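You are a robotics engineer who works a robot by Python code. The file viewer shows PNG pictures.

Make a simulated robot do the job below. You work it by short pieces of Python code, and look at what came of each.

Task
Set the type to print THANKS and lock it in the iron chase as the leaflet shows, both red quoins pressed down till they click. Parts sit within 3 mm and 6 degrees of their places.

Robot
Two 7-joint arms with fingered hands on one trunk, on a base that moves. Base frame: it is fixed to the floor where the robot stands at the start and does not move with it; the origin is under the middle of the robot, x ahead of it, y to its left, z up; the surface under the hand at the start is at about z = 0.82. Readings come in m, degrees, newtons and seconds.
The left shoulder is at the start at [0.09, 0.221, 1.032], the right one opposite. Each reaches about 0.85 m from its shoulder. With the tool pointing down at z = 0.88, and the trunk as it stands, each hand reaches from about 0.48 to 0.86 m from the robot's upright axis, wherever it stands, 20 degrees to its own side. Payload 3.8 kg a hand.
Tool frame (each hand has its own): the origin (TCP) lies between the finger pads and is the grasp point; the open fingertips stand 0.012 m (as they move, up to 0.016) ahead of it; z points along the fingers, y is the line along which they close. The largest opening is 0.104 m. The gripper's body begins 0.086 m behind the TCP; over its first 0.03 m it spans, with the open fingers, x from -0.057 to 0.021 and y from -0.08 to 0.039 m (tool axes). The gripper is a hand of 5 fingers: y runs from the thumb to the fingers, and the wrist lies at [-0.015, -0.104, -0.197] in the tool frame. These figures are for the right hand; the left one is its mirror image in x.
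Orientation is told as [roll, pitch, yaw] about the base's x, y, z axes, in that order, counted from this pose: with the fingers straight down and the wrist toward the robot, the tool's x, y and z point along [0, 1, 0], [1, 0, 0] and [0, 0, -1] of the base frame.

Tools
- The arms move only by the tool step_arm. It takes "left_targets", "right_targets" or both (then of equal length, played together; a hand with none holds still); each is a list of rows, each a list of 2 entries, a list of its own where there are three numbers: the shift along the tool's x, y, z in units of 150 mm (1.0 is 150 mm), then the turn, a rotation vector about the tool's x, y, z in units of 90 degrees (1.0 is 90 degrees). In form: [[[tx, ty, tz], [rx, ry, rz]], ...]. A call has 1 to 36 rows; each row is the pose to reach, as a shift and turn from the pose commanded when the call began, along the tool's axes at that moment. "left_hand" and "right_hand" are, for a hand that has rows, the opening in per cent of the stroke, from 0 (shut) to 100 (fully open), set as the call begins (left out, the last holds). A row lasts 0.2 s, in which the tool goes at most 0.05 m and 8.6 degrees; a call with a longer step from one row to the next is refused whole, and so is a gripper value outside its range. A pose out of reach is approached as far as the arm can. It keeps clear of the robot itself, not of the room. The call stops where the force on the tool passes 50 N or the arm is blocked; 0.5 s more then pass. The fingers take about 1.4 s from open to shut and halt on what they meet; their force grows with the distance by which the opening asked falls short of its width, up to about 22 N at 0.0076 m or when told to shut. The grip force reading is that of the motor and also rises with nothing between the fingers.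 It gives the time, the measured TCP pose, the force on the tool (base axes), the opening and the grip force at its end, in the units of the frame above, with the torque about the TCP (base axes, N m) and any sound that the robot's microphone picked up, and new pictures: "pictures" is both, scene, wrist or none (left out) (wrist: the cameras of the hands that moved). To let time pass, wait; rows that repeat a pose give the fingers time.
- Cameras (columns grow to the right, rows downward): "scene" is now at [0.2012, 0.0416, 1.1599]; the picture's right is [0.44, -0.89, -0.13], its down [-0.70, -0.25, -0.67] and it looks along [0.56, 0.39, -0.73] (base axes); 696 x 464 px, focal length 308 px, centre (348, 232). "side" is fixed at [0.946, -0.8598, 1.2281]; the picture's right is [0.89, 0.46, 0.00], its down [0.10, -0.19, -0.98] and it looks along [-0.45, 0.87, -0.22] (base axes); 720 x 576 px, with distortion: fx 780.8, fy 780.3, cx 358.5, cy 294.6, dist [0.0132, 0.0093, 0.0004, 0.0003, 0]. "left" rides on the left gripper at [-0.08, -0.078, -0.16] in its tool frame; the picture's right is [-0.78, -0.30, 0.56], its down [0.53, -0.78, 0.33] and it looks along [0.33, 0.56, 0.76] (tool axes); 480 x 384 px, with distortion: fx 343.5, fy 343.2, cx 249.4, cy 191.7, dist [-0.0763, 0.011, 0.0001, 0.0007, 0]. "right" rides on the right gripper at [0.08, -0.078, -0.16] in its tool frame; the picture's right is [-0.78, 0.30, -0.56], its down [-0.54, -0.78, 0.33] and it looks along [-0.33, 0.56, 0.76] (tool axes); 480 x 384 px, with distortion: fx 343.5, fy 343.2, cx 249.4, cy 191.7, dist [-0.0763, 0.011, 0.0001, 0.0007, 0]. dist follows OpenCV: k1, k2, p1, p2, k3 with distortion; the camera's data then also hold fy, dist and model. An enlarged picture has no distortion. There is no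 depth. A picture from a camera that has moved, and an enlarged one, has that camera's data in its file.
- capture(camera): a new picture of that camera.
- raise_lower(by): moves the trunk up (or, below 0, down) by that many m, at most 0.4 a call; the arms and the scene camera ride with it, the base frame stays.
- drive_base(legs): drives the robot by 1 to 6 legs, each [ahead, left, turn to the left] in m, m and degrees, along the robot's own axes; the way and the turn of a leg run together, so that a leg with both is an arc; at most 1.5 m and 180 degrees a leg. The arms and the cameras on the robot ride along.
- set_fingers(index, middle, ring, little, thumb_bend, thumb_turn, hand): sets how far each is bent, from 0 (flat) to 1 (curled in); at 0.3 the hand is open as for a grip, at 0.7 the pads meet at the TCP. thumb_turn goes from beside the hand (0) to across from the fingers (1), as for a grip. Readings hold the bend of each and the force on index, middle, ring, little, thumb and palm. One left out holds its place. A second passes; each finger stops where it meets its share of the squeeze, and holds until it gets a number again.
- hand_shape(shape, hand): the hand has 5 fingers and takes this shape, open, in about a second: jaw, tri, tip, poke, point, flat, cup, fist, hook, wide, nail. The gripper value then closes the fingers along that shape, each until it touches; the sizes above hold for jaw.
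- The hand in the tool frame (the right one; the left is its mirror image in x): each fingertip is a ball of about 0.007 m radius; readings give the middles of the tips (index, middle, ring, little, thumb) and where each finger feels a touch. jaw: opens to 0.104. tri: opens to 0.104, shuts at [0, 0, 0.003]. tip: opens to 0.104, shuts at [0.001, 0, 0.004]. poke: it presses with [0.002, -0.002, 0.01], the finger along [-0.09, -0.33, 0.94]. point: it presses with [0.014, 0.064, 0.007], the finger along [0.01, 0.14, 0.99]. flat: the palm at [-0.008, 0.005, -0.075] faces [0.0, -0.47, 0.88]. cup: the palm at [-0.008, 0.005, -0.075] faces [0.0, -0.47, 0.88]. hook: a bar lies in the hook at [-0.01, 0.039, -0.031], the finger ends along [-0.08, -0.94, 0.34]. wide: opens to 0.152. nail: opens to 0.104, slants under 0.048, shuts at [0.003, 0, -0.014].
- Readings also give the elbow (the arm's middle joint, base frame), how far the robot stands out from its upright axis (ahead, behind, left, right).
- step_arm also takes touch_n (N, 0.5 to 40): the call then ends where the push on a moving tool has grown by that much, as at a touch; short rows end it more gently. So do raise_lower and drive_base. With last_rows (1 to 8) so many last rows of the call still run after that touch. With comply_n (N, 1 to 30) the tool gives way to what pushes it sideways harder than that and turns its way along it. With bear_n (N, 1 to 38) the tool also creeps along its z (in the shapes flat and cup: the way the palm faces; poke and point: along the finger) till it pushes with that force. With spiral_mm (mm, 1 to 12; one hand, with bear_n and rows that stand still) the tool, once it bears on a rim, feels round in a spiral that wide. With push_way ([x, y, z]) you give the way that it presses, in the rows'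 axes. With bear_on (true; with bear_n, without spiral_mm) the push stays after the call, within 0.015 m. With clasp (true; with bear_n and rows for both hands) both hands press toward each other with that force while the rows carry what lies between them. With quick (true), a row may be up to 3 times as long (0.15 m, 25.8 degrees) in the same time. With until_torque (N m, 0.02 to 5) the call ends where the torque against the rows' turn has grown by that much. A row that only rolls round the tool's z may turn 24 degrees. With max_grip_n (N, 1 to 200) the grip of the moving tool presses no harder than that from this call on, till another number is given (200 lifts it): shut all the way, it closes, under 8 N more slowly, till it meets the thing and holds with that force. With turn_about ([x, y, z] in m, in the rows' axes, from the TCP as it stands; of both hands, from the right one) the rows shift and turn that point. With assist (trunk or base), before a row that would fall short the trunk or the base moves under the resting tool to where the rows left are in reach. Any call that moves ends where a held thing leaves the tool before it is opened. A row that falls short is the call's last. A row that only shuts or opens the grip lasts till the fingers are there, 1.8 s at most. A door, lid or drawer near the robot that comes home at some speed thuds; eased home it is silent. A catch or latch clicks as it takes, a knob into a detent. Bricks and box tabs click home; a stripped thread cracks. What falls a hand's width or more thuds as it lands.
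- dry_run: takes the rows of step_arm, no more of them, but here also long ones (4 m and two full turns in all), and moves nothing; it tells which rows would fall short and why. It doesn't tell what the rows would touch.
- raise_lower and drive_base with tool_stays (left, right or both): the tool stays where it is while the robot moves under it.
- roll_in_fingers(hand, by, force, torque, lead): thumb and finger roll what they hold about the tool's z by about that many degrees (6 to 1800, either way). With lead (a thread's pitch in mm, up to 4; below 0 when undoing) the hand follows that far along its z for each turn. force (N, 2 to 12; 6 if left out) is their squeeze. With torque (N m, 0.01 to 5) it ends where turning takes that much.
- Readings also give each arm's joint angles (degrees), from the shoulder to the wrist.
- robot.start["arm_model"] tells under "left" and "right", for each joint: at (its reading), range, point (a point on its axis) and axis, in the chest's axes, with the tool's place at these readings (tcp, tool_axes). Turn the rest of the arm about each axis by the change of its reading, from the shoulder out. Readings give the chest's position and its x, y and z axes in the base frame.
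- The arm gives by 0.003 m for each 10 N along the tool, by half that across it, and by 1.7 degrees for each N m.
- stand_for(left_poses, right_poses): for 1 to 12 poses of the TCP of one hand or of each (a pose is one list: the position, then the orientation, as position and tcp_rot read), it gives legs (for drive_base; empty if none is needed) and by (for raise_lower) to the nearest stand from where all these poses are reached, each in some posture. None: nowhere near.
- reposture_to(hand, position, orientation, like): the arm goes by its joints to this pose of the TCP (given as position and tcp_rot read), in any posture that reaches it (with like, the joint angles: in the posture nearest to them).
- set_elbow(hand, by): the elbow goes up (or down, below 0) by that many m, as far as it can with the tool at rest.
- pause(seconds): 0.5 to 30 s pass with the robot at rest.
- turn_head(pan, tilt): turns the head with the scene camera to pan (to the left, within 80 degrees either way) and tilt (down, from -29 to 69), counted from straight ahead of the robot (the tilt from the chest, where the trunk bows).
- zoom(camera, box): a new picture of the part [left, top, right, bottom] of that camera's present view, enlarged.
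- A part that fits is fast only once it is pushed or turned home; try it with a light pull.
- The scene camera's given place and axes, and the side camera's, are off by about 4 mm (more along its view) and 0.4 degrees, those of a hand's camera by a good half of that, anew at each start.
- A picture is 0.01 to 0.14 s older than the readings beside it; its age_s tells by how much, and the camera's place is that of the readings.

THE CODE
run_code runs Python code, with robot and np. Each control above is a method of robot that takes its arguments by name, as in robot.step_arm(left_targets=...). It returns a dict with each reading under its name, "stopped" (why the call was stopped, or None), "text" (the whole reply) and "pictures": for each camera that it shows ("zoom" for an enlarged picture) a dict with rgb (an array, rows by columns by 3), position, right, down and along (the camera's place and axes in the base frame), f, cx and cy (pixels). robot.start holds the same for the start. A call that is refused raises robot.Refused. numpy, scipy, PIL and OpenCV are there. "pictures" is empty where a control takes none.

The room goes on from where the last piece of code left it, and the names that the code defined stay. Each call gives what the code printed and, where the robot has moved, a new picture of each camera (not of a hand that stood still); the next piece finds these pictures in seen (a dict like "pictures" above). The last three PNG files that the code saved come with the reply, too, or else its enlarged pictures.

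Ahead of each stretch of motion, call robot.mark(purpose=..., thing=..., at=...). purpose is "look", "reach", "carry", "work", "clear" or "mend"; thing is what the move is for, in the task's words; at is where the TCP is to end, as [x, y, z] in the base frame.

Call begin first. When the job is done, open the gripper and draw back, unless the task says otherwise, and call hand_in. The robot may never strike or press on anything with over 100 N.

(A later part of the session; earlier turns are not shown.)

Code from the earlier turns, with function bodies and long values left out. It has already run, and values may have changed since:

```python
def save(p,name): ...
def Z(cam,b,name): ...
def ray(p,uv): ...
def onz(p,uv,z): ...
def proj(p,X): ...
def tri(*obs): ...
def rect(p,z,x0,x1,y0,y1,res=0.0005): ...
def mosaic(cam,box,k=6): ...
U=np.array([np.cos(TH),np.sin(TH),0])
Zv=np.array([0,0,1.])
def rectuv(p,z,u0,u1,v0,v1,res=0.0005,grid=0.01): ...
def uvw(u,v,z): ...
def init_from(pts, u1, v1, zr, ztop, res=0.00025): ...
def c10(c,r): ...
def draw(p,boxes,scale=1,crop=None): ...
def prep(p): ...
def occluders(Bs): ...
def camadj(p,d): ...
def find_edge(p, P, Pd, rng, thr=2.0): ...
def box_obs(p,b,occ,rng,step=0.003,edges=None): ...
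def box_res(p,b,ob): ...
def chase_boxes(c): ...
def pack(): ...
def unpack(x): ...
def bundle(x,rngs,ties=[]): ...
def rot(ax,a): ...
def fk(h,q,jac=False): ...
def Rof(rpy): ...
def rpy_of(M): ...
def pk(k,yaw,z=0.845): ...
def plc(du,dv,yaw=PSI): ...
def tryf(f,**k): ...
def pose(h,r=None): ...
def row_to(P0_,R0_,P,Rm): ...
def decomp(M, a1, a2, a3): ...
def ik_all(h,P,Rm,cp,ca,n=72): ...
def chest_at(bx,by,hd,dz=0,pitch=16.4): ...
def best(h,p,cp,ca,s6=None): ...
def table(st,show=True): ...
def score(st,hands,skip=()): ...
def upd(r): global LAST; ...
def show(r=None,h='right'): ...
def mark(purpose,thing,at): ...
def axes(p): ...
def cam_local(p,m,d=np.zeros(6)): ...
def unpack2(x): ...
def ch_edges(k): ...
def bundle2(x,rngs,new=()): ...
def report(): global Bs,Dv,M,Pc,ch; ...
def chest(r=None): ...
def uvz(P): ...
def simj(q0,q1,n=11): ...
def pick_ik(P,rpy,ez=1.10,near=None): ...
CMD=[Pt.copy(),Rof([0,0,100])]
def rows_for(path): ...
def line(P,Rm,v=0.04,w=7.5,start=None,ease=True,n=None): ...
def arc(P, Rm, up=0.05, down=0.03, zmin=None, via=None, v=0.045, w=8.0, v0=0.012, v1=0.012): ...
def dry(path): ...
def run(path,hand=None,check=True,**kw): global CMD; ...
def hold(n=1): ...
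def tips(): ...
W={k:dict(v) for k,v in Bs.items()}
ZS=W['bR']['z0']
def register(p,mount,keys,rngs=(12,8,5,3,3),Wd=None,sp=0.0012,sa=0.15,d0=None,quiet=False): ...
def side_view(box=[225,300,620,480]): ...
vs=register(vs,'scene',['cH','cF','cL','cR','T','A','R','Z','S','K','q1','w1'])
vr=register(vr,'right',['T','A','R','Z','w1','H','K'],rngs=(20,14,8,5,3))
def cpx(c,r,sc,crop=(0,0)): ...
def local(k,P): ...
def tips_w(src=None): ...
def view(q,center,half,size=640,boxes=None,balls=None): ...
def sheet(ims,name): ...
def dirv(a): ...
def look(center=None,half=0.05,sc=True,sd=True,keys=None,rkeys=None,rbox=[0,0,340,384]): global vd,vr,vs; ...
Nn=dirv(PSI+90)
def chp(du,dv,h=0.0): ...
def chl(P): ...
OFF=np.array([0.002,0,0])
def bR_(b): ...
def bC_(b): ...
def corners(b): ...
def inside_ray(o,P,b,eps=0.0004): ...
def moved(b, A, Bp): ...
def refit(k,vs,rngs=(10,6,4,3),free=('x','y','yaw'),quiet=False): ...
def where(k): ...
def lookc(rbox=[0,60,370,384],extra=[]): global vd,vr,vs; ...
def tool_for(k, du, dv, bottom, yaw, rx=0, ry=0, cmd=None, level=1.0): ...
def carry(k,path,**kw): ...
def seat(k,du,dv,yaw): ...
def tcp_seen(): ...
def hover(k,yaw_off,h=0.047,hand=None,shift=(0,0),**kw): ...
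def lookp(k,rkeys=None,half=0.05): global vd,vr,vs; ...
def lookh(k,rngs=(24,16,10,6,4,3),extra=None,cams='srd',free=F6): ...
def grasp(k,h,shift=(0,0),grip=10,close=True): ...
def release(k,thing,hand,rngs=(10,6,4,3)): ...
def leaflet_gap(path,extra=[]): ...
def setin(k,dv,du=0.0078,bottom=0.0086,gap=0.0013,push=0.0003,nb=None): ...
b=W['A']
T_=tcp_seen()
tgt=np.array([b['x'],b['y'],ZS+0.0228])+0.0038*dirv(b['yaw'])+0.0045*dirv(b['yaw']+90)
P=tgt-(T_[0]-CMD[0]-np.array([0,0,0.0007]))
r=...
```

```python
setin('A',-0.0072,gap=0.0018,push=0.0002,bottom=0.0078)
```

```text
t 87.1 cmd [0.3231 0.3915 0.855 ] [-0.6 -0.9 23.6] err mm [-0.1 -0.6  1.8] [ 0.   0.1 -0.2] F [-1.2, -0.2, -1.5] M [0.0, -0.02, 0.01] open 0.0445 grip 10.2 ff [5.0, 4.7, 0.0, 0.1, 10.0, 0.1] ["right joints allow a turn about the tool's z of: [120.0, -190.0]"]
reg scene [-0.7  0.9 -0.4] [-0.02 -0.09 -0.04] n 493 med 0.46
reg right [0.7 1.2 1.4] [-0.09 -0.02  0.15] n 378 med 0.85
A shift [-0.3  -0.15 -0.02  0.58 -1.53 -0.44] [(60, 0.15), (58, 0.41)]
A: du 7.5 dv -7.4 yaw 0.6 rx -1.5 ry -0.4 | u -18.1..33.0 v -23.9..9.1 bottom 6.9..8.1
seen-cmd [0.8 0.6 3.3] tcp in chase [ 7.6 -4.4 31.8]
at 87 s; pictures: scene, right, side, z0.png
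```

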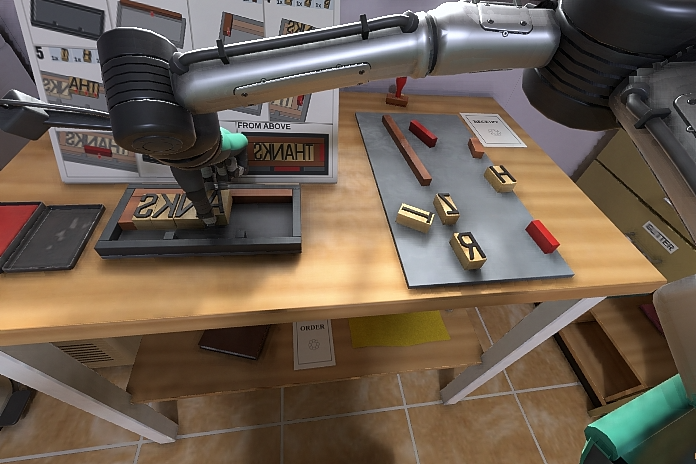

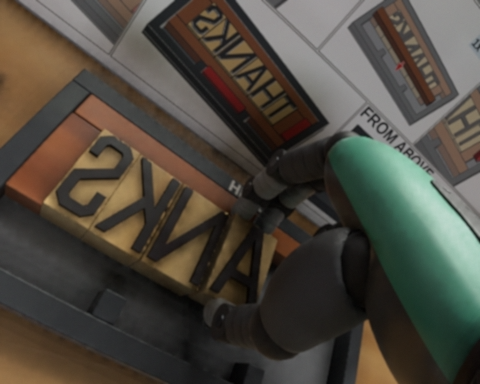

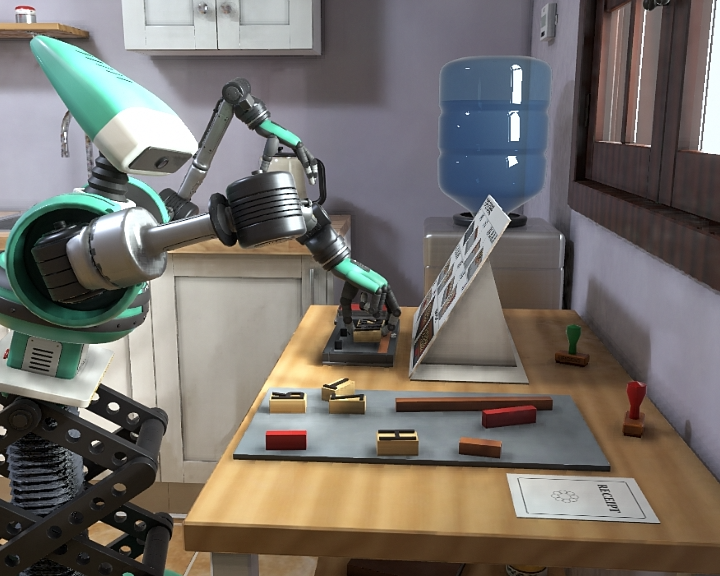

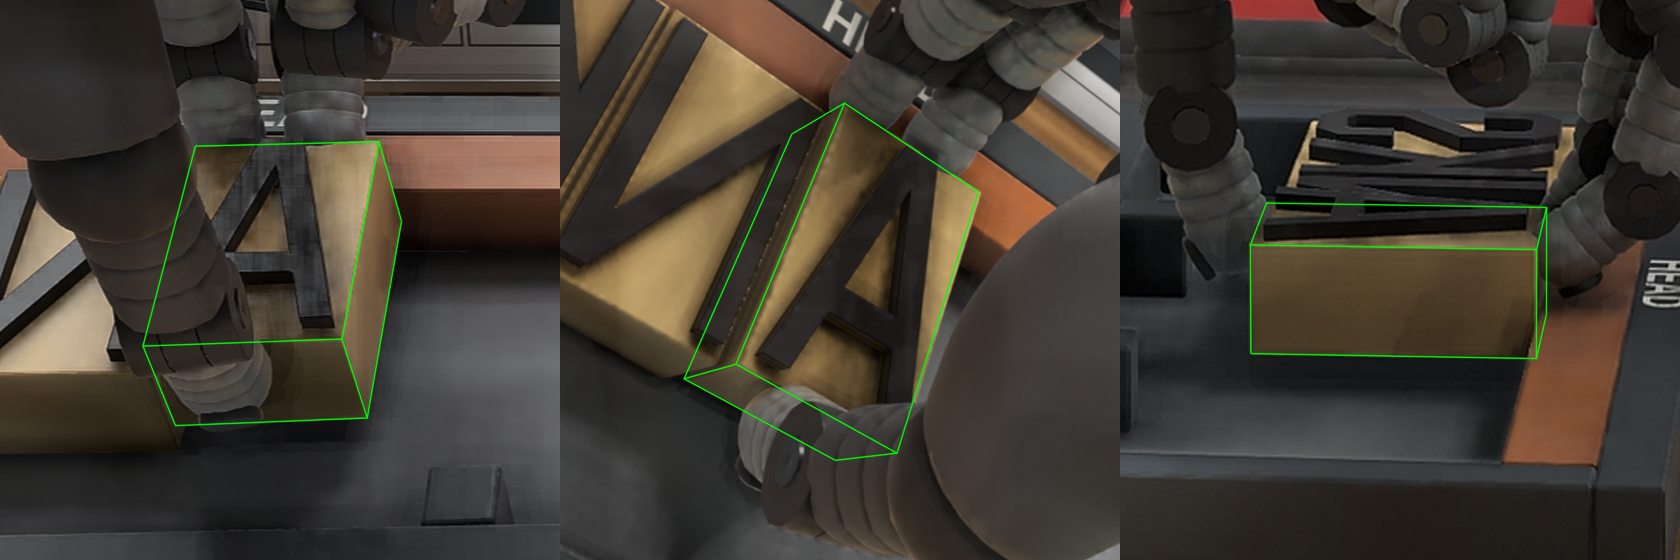

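```python
release('A','type A',55)
b=W['T']; mark('reach','type T',[b['x'],b['y'],ZS+0.02])
P=np.array([b['x'],b['y'],ZS+0.047])-OFF; Rm=Rof([0,0,b['yaw']+90])
path=arc(P,Rm,up=0.04,down=0.015,v1=0.02)
print(dry(path+[(P-[0,0,0.028],Rm)]))
if 'every row' in dry(path+[(P-[0,0,0.028],Rm)]):
    r=run(path,hand=39); print(tips(),r['right_joint angles'])
    lookp('T')
```

```text
t 88.6 cmd [0.3231 0.3915 0.855 ] [-0.6 -0.9 23.6] err mm [ 0.  -0.7  1.8] [ 0.   0.1 -0.2] F [-0.9, -0.7, -0.2] M [-0.02, -0.01, 0.0] open 0.0575 grip 0.0 ff [0.0, 0.0, 0.0, 0.0, 0.0, 0.0] ["right joints allow a turn about the tool's z of: [120.0, -190.0]"]
reg scene [-0.8  0.7 -0.4] [-0.01 -0.09 -0.03] n 490 med 0.48
reg right [0.8 1.5 0.7] [-0.1  -0.01  0.13] n 380 med 0.81
A shift [ 0.1   0.22 -0.89] [(60, 0.46), (26, 0.94), (56, 0.4)]
A: du 7.6 dv -7.3 yaw -0.3 rx 0.0 ry 0.0 | u -17.8..33.0 v -23.4..8.9 bottom 0.0..0.0
every row is in reach
t 90.9 cmd [0.4112 0.1131 0.8737] [ 0.   0.  -7.6] err mm [-0.1  0.4  0.4] [-0.2  0.2  0.2] F [0.4, -0.4, -0.1] M [-0.03, 0.03, 0.04] open 0.0401 grip 0.0 ff [0.1, 0.0, 0.1, 0.1, 0.0, 0.0] ["right joints allow a turn about the tool's z of: [80.0, -260.0]"]
[[ 0.0088  0.0269  0.0039]
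 [-0.0089  0.027   0.0034]
 [-0.025  -0.0079 -0.0551]
 [-0.0359 -0.0071 -0.0619]
 [-0.0005 -0.0288  0.003 ]] [136.4, 72.3, -113.3, 135.9, 64.3, -97.0, 103.4]
reg scene [-1.   0.2  0.2] [ 0.01 -0.06 -0.03] n 787 med 0.39
reg right [1.2 0.9 0.8] [ 0.05 -0.05  0.04] n 280 med 0.51
T shift [-0.03  0.09 -0.12] [(61, 0.43), (56, 0.71), (39, 0.65)]
seen-cmd [1.4 1.5 1.2] [-0.12  0.18  0.28] tcp in part [-1.3 -0.8 48.2]
at 91 s; pictures: scene, right, side, z1.png, z0.png
```

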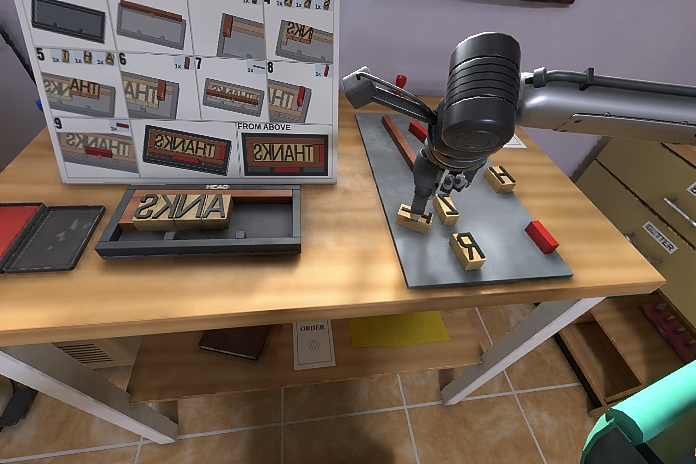

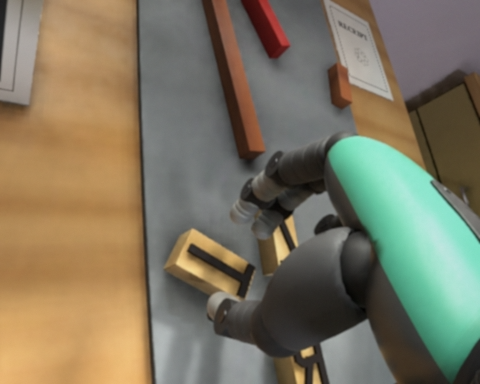

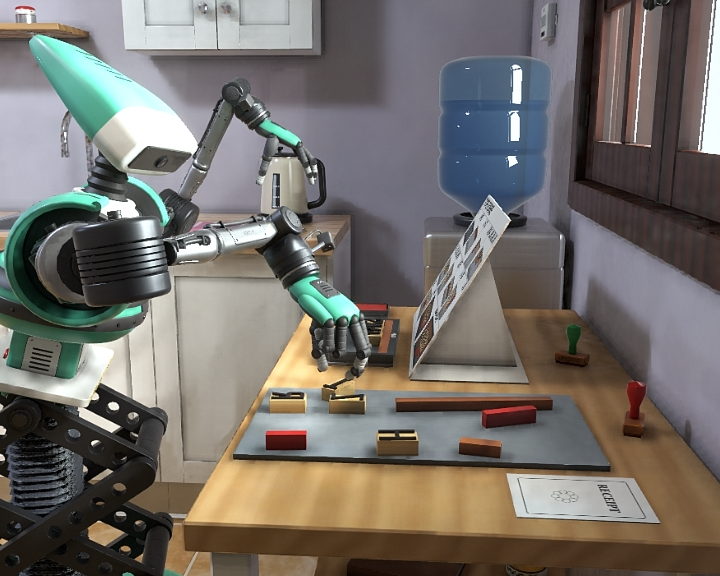

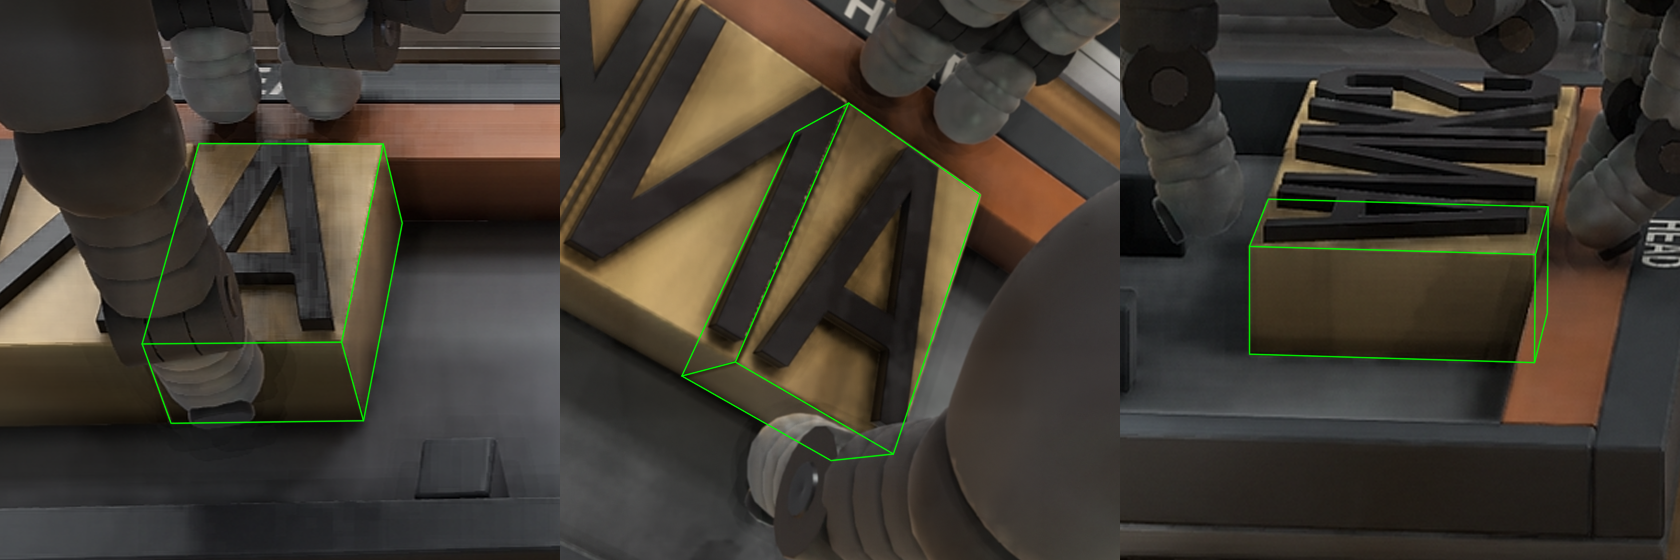

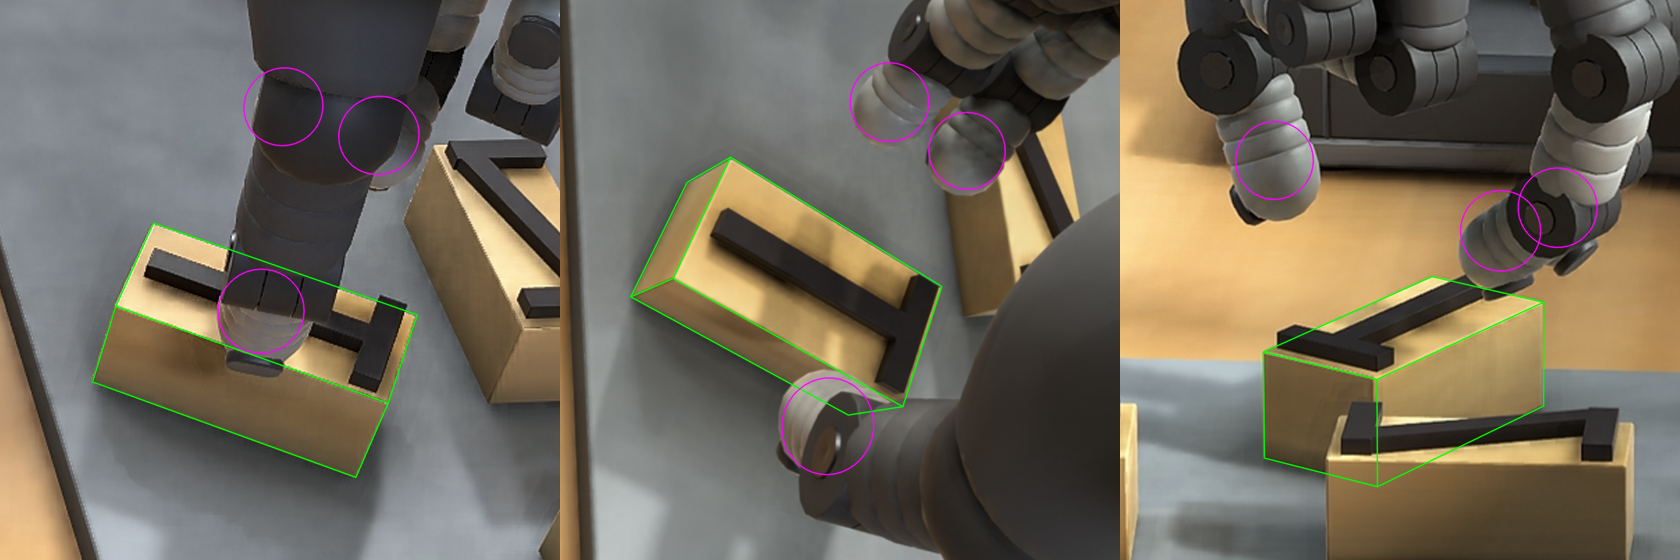

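```python
r=grasp('T',0.0222,shift=(-0.001,0.0005))
assert 0.018<r['right_opening']<0.028
a=tool_for('T',0.0045,-0.0705,0.020,0)
mark('carry','type T',tool_for('T',0.0078,-0.069,0.0,0)[0])
path=arc(*a,up=0.05,down=0.02,v=0.045,v0=0.008); print('gap',leaflet_gap(path)); assert leaflet_gap(path)>0.012
r=carry('T',path)
lookh('T')
print(chl(tips_w(tcp_seen()))*1000)
```

```text
t 91.9 cmd [0.4124 0.1125 0.8476] [ 0.   0.  -7.6] err mm [0.  0.8 0.8] [-0.2  0.1  0.2] F [1.0, -0.2, -0.2] M [-0.01, 0.02, -0.01] open 0.0401 grip 0.0 ff [0.1, 0.0, 0.0, 0.0, 0.0, 0.1] ["right joints allow a turn about the tool's z of: [70.0, -260.0]"]
t 93.8 cmd [0.4124 0.1125 0.8476] [ 0.   0.  -7.6] err mm [0.1 0.8 1.1] [-0.2  0.1  0.2] F [-0.1, 1.2, -0.5] M [-0.01, 0.01, 0.02] open 0.0201 grip 9.6 ff [4.9, 4.5, 0.0, 0.0, 9.4, 0.1] ["right joints allow a turn about the tool's z of: [70.0, -260.0]"]
[[ 0.0089  0.0162  0.0043]
 [-0.0076  0.0161  0.0045]
 [-0.0003 -0.0189  0.0034]]
gap 0.05845590648148219
t 98.1 cmd [0.3433 0.3309 0.8675] [  0.    0.  111.8] err mm [-1.   1.   0.2] [0.1 0.2 0.2] F [-0.2, 0.2, -0.3] M [-0.01, -0.03, 0.02] open 0.0194 grip 10.0 ff [5.0, 4.3, 0.0, 0.0, 9.4, 0.0] ["right joints allow a turn about the tool's z of: [210.0, -140.0]"]
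reg scene [-0.7  0.5 -0.6] [-0.   -0.1  -0.04] n 548 med 0.47
reg right [ 0.5 -0.6  0.6] [-0.14 -0.21 -0.02] n 360 med 0.55
T shift [ 0.79  2.   -0.53 -0.17 -0.9   1.11] [(72, 0.52), (46, 0.64), (63, 0.43)]
T: du 6.0 dv -68.9 yaw -0.2 rx -0.9 ry 1.1 | u -19.6..31.5 v -81.7..-56.2 bottom 18.8..20.2
seen-cmd [ 0.1 -0.   0.7] tcp in chase [  3.2 -68.5  41.7]
[[ -5.8024 -52.3351  37.4099]
 [ 12.4968 -52.2421  38.1245]
 [  3.575  -87.3878  38.3253]]
at 98 s; pictures: scene, right, side, z0.png
```

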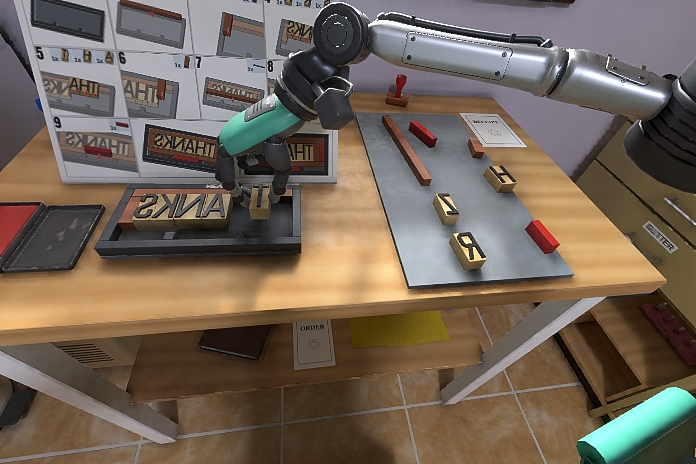

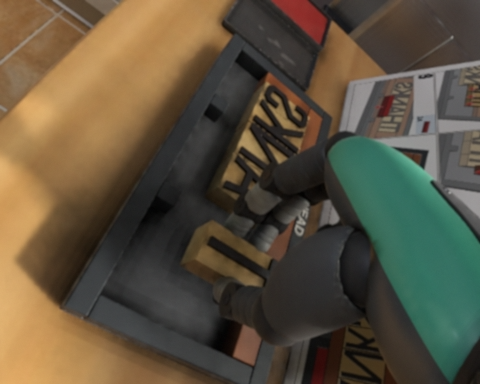

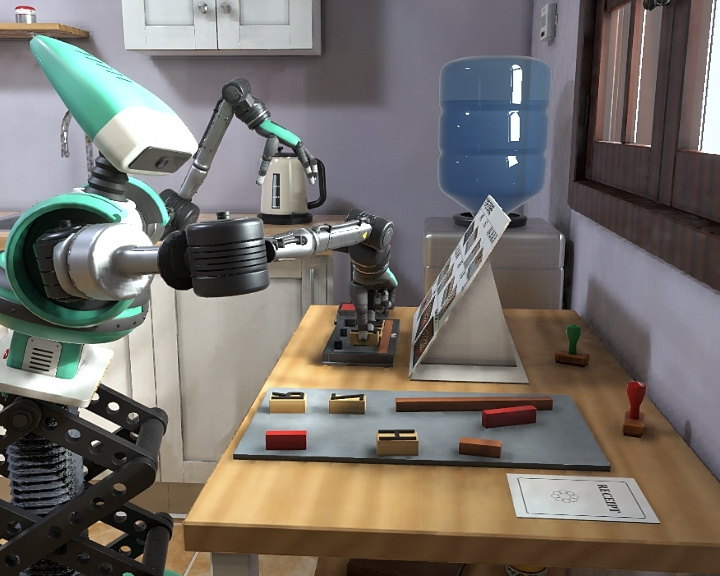

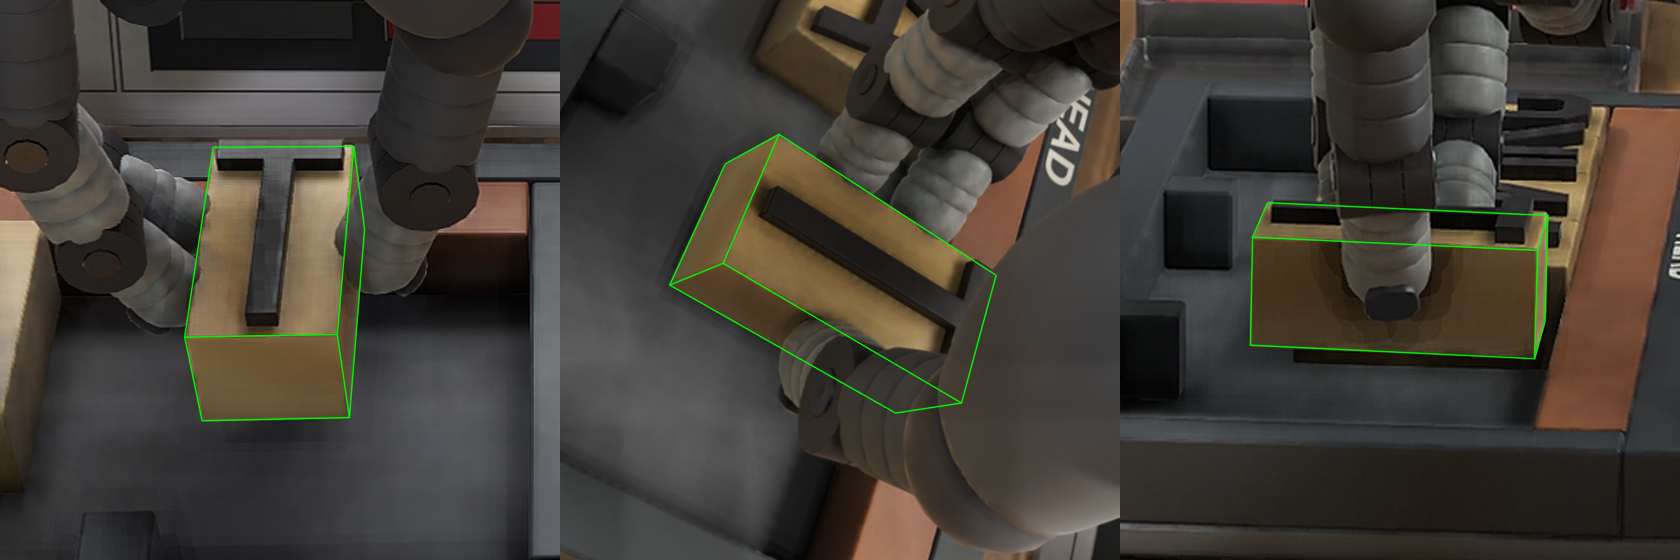

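```python
a=tool_for('T',0.006,-0.0684,0.010,0); b=tool_for('T',0.0066,-0.0684,0.002,0); c=tool_for('T',0.0082,-0.0684,0.0,0); d=tool_for('T',0.0080,-0.0684,-0.0008,0)
r=carry('T',[a,b,c,d])
release('T','type T',30)
b=W['H']; mark('reach','type H',[b['x'],b['y'],ZS+0.022])
r=run(line(CMD[0]+0.02*Zv,CMD[1],n=1,ease=False))
```

```text
t 99.2 cmd [0.3449 0.3319 0.8472] [ -1.1  -0.9 112. ] err mm [ 0.6 -0.2  1. ] [-0.1 -0.1  0.1] F [0.2, 0.3, 1.4] M [0.01, 0.02, 0.0] open 0.0194 grip 10.0 ff [5.1, 4.4, 0.0, 0.0, 9.5, 0.0] ["right joints allow a turn about the tool's z of: [190.0, -150.0]"]
t 100.7 cmd [0.3449 0.3319 0.8472] [ -1.1  -0.9 112. ] err mm [ 0.8 -0.   0.6] [-0.1 -0.1  0.1] F [-0.3, -0.2, 0.1] M [-0.03, -0.03, -0.03] open 0.0293 grip 0.0 ff [0.0, 0.1, 0.0, 0.0, 0.0, 0.0] ["right joints allow a turn about the tool's z of: [190.0, -150.0]"]
reg scene [-0.8  0.6 -0.6] [-0.   -0.11 -0.03] n 538 med 0.48
reg right [1.  0.2 1.1] [-0.05 -0.28 -0.06] n 352 med 0.57
T shift [-0.18 -0.75 -0.25] [(75, 0.4), (50, 0.56), (37, 0.54)]
T: du 7.6 dv -69.0 yaw -0.3 rx 0.0 ry 0.0 | u -17.8..32.9 v -81.6..-56.4 bottom 0.0..0.0
t 101.4 cmd [0.3449 0.3319 0.8672] [ -1.1  -0.9 112. ] err mm [0.3 1.7 0.8] [ 0.  -0.1  0.1] F [0.9, -0.5, 0.7] M [0.0, -0.02, 0.01] open 0.0293 grip 0.1 ff [0.0, 0.1, 0.0, 0.0, 0.1, 0.1] ["right joints allow a turn about the tool's z of: [190.0, -140.0]"]
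at 101 s; pictures: scene, right, side, z1.png
```

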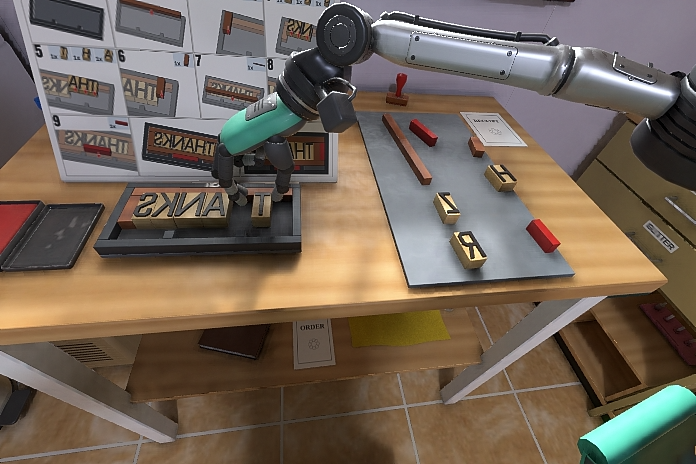

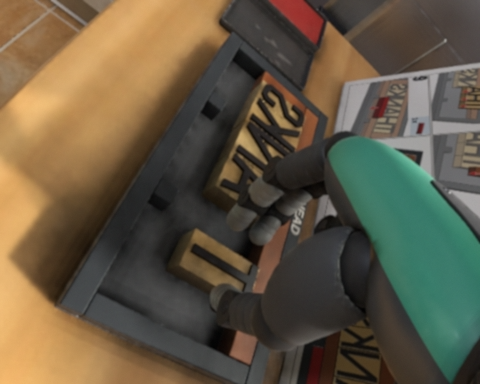

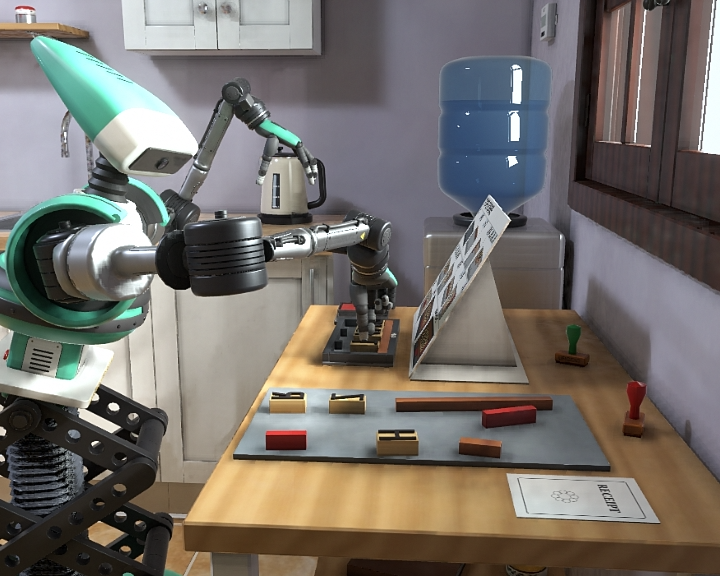

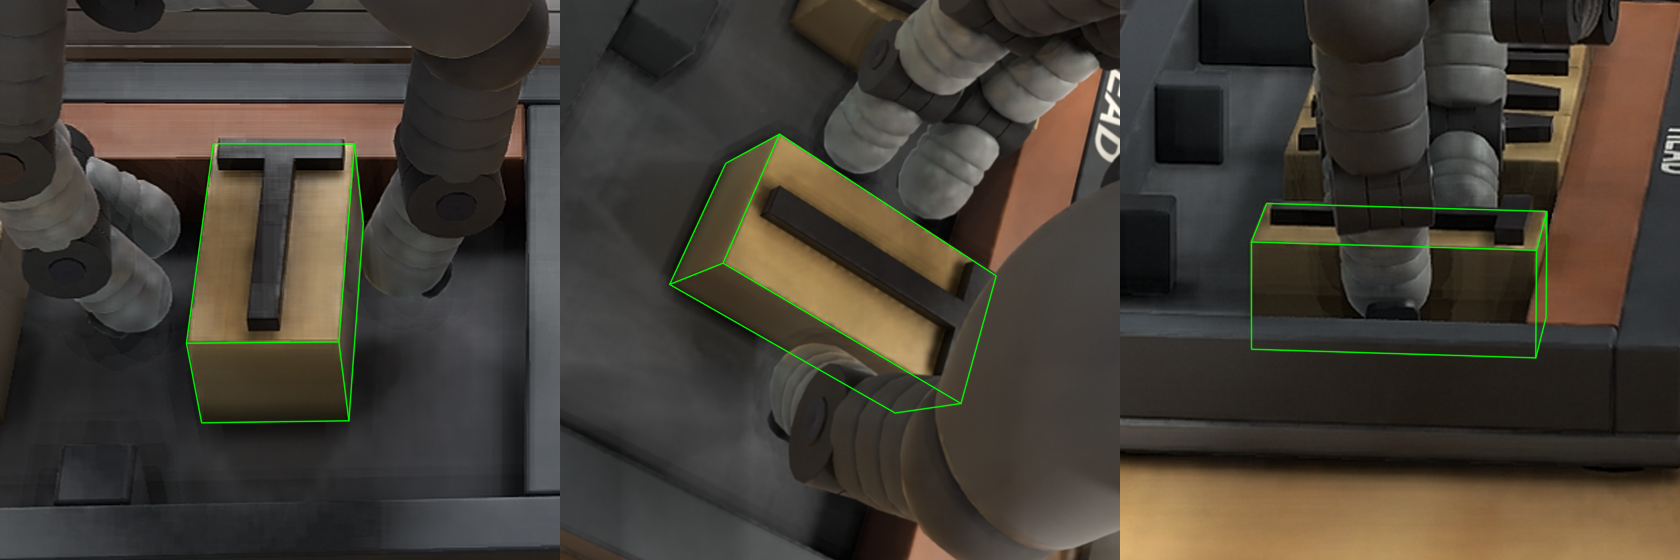

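```python
r=hover('H',0,h=0.05,hand=63,up=0.028,down=0.015,v0=0.02,v1=0.02,via=-0.03*U)
lookp('H')
```

```text
t 104.3 cmd [ 0.5703 -0.026   0.8767] [ 0.   0.  28.3] err mm [ 1.2 -0.4  1.5] [0.1 0.  0. ] F [-0.4, -0.3, 0.5] M [-0.03, -0.01, 0.0] open 0.0663 grip 0.0 ff [0.0, 0.0, 0.0, 0.0, 0.1, 0.0] ["right joints allow a turn about the tool's z of: [170.0, -140.0]"]
reg scene [-0.3  0.7 -0.1] [-0.02 -0.01 -0.03] n 889 med 0.4
reg right [0.6 0.8 0.4] [-0.2   0.16  0.19] n 228 med 0.43
H shift [-0.05  0.03  0.04] [(64, 0.21), (63, 0.44), (64, 0.39)]
seen-cmd [1.4 0.2 1.7] [-0.11  0.21  0.23] tcp in part [-0.4  0.4 51.7]
at 104 s; pictures: scene, right, side, z0.png
```

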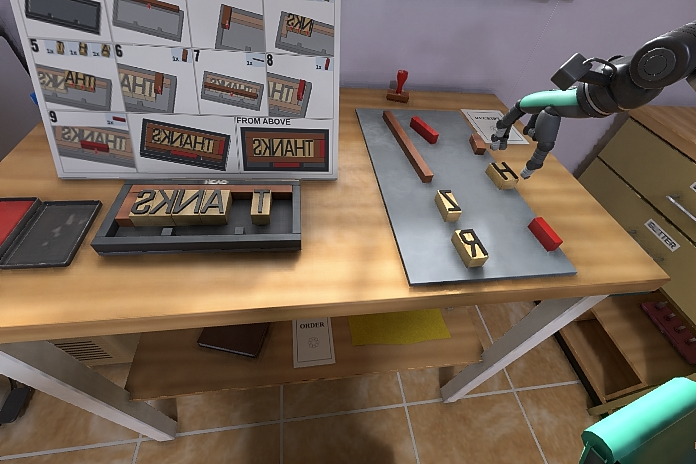

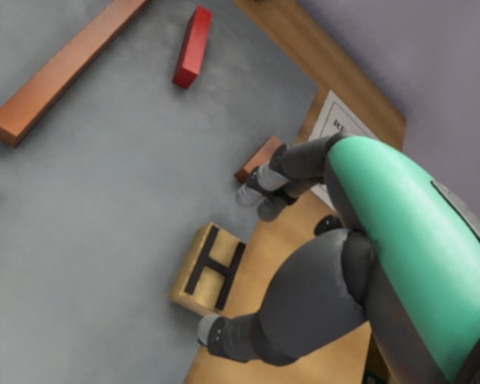

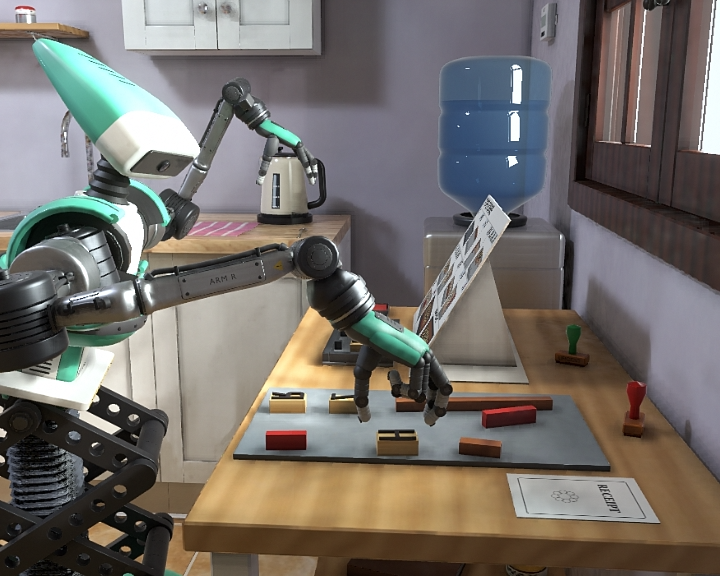

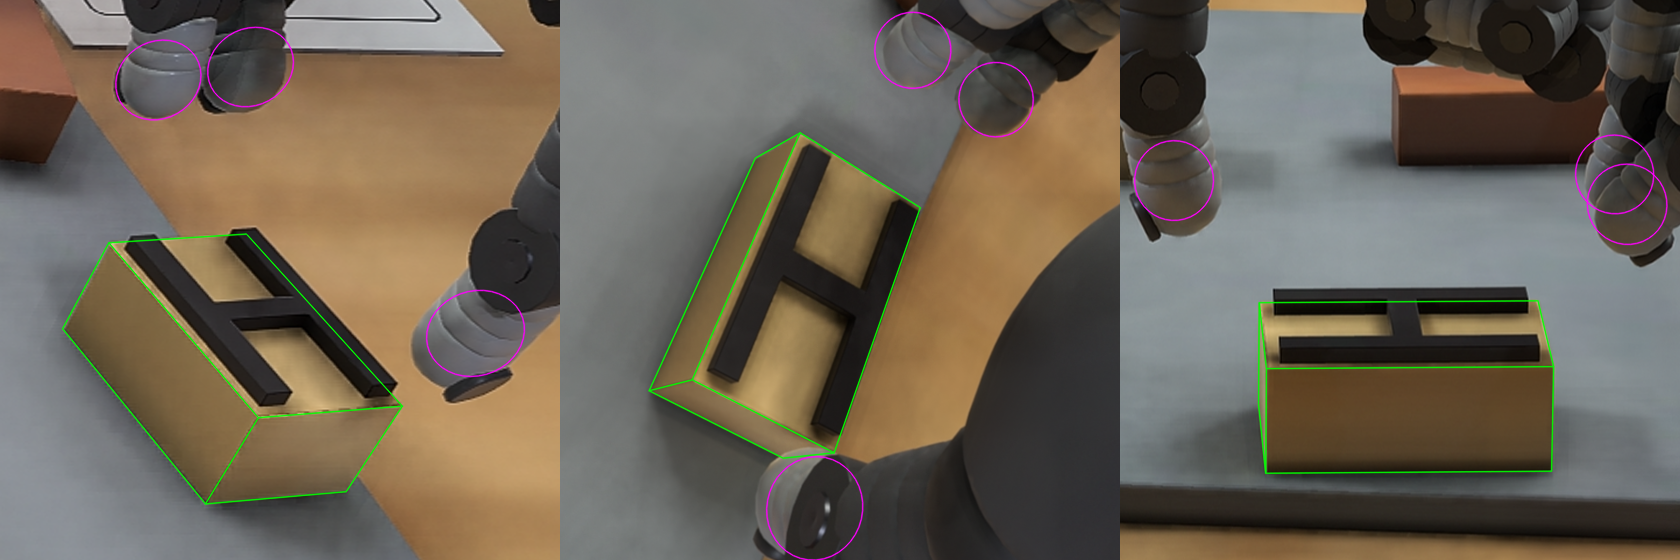

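```python
r=grasp('H',0.0228,shift=(0.001,-0.0003))
assert 0.043<r['right_opening']<0.054
a=tool_for('H',0.0058,-0.0405,0.028,0)
mark('carry','type H',tool_for('H',0.0078,-0.0388,0.008,0)[0])
path=arc(*a,up=0.05,down=0.02,v=0.045,v0=0.008,via=-0.04*U); print('gap',leaflet_gap(path)); assert leaflet_gap(path)>0.012
r=carry('H',path)
lookh('H')
```

```text
t 105.3 cmd [ 0.5719 -0.026   0.8477] [ 0.   0.  28.3] err mm [ 1.1 -0.7  1.2] [ 0.1 -0.  -0.1] F [-0.3, -0.1, 0.3] M [0.0, 0.01, 0.02] open 0.0663 grip 0.0 ff [0.0, 0.0, 0.0, 0.1, 0.0, 0.0] ["right joints allow a turn about the tool's z of: [170.0, -170.0]"]
t 106.8 cmd [ 0.5719 -0.026   0.8477] [ 0.   0.  28.3] err mm [ 1.1 -0.6  1.4] [ 0.2  0.  -0.3] F [0.4, -0.2, -0.3] M [0.02, 0.0, 0.01] open 0.0485 grip 7.3 ff [0.9, 0.1, 0.0, 0.1, 0.8, 0.0] ["right joints allow a turn about the tool's z of: [170.0, -170.0]"]
[[ 0.0083  0.0279  0.0039]
 [-0.0093  0.0293  0.004 ]
 [-0.0002 -0.0358  0.003 ]]
gap 0.03908622035991487
t 110.1 cmd [0.3351 0.3577 0.8755] [ 0.   0.  21.6] err mm [-0.1  1.5  1.6] [ 0.1 -0.2  0.2] F [-0.2, -0.7, 0.4] M [0.0, 0.03, -0.03] open 0.0437 grip 9.7 ff [5.1, 4.5, 0.0, 0.0, 9.8, 0.0] ["right joints allow a turn about the tool's z of: [120.0, -230.0]"]
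reg scene [-0.5  1.  -0.6] [-0.02 -0.09 -0.05] n 595 med 0.43
reg right [1.5 3.  0.6] [-0.27 -0.11  0.02] n 351 med 0.62
H shift [-1.04  1.4  -0.93 -0.18 -0.32  0.41] [(59, 0.25), (49, 0.64), (67, 0.54)]
H: du 5.4 dv -38.8 yaw -0.2 rx -0.3 ry 0.4 | u -20.1..30.8 v -53.9..-23.7 bottom 26.8..27.3
seen-cmd [1.7 3.8 2.6] tcp in chase [  8.3 -37.6  51.7]
at 110 s; pictures: scene, right, side, z0.png
```

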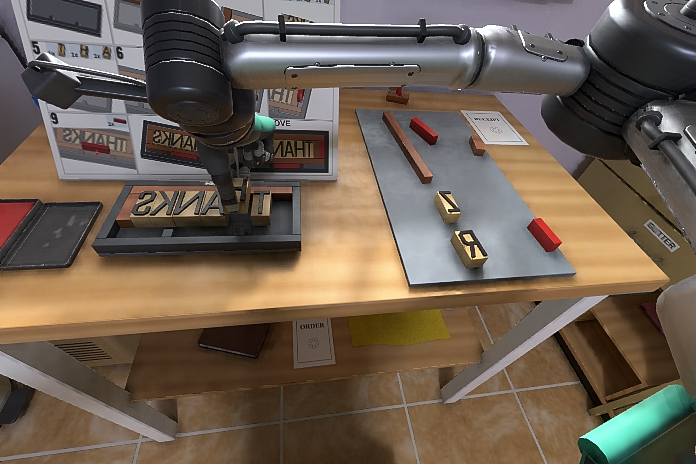

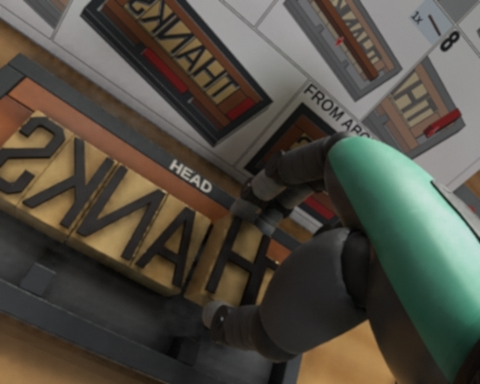

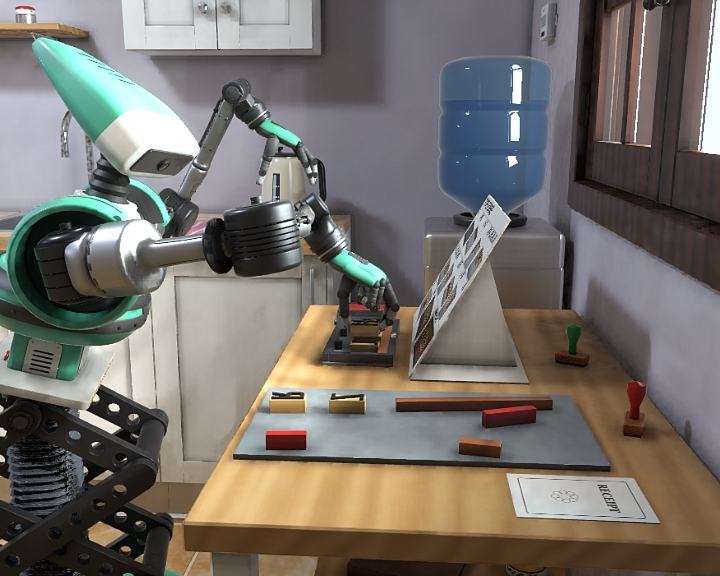

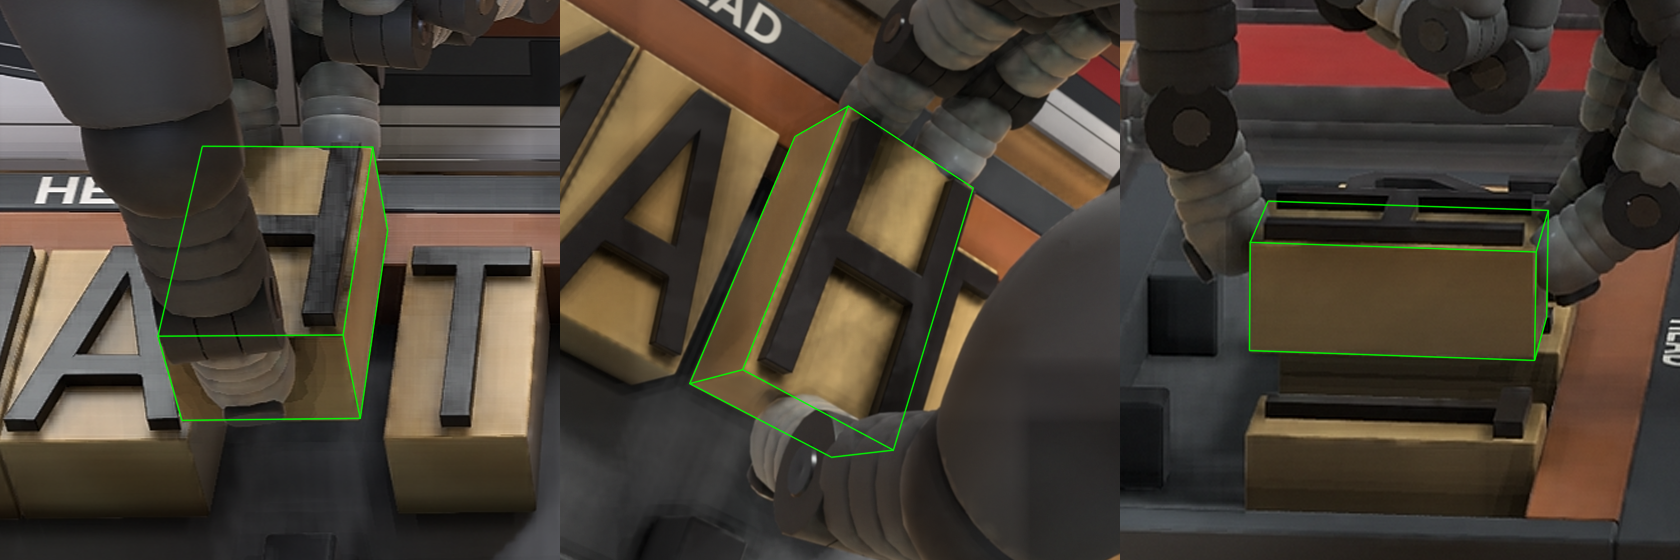

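```python
a=tool_for('H',0.0062,-0.0399,0.024,0); b=tool_for('H',0.0064,-0.0399,0.016,0); c=tool_for('H',0.0068,-0.0397,0.0098,0); d=tool_for('H',0.0079,-0.0382,0.008,0); e=tool_for('H',0.0079,-0.0386,0.0076,0)
r=carry('H',[a,b,c,d,e])
lookh('H',rngs=(8,6,4,3),cams='sd')
```

```text
t 111.2 cmd [0.3373 0.3588 0.8561] [ 0.3 -0.4 21.8] err mm [-0.1 -0.9  1.3] [ 0.1 -0.1 -0. ] F [-0.5, -0.4, -0.2] M [0.0, 0.01, 0.0] open 0.0437 grip 9.7 ff [4.9, 4.4, 0.0, 0.0, 10.1, 0.0] ["right joints allow a turn about the tool's z of: [120.0, -230.0]"]
reg scene [-0.8  0.8 -0.6] [-0.01 -0.11 -0.03] n 597 med 0.46
reg right [-0.6  1.   0.9] [-0.18 -0.04  0.07] n 345 med 0.8
H shift [-0.44 -1.08  1.15 -0.08 -0.78  0.35] [(50, 0.71), (37, 0.73)]
H: du 7.1 dv -39.4 yaw -0.1 rx -0.8 ry 0.4 | u -18.3..32.5 v -54.5..-24.3 bottom 8.4..9.1
seen-cmd [-0.5 -0.3  2.5] tcp in chase [  7.2 -40.4  32.1]
at 111 s; pictures: scene, right, side, z0.png
```

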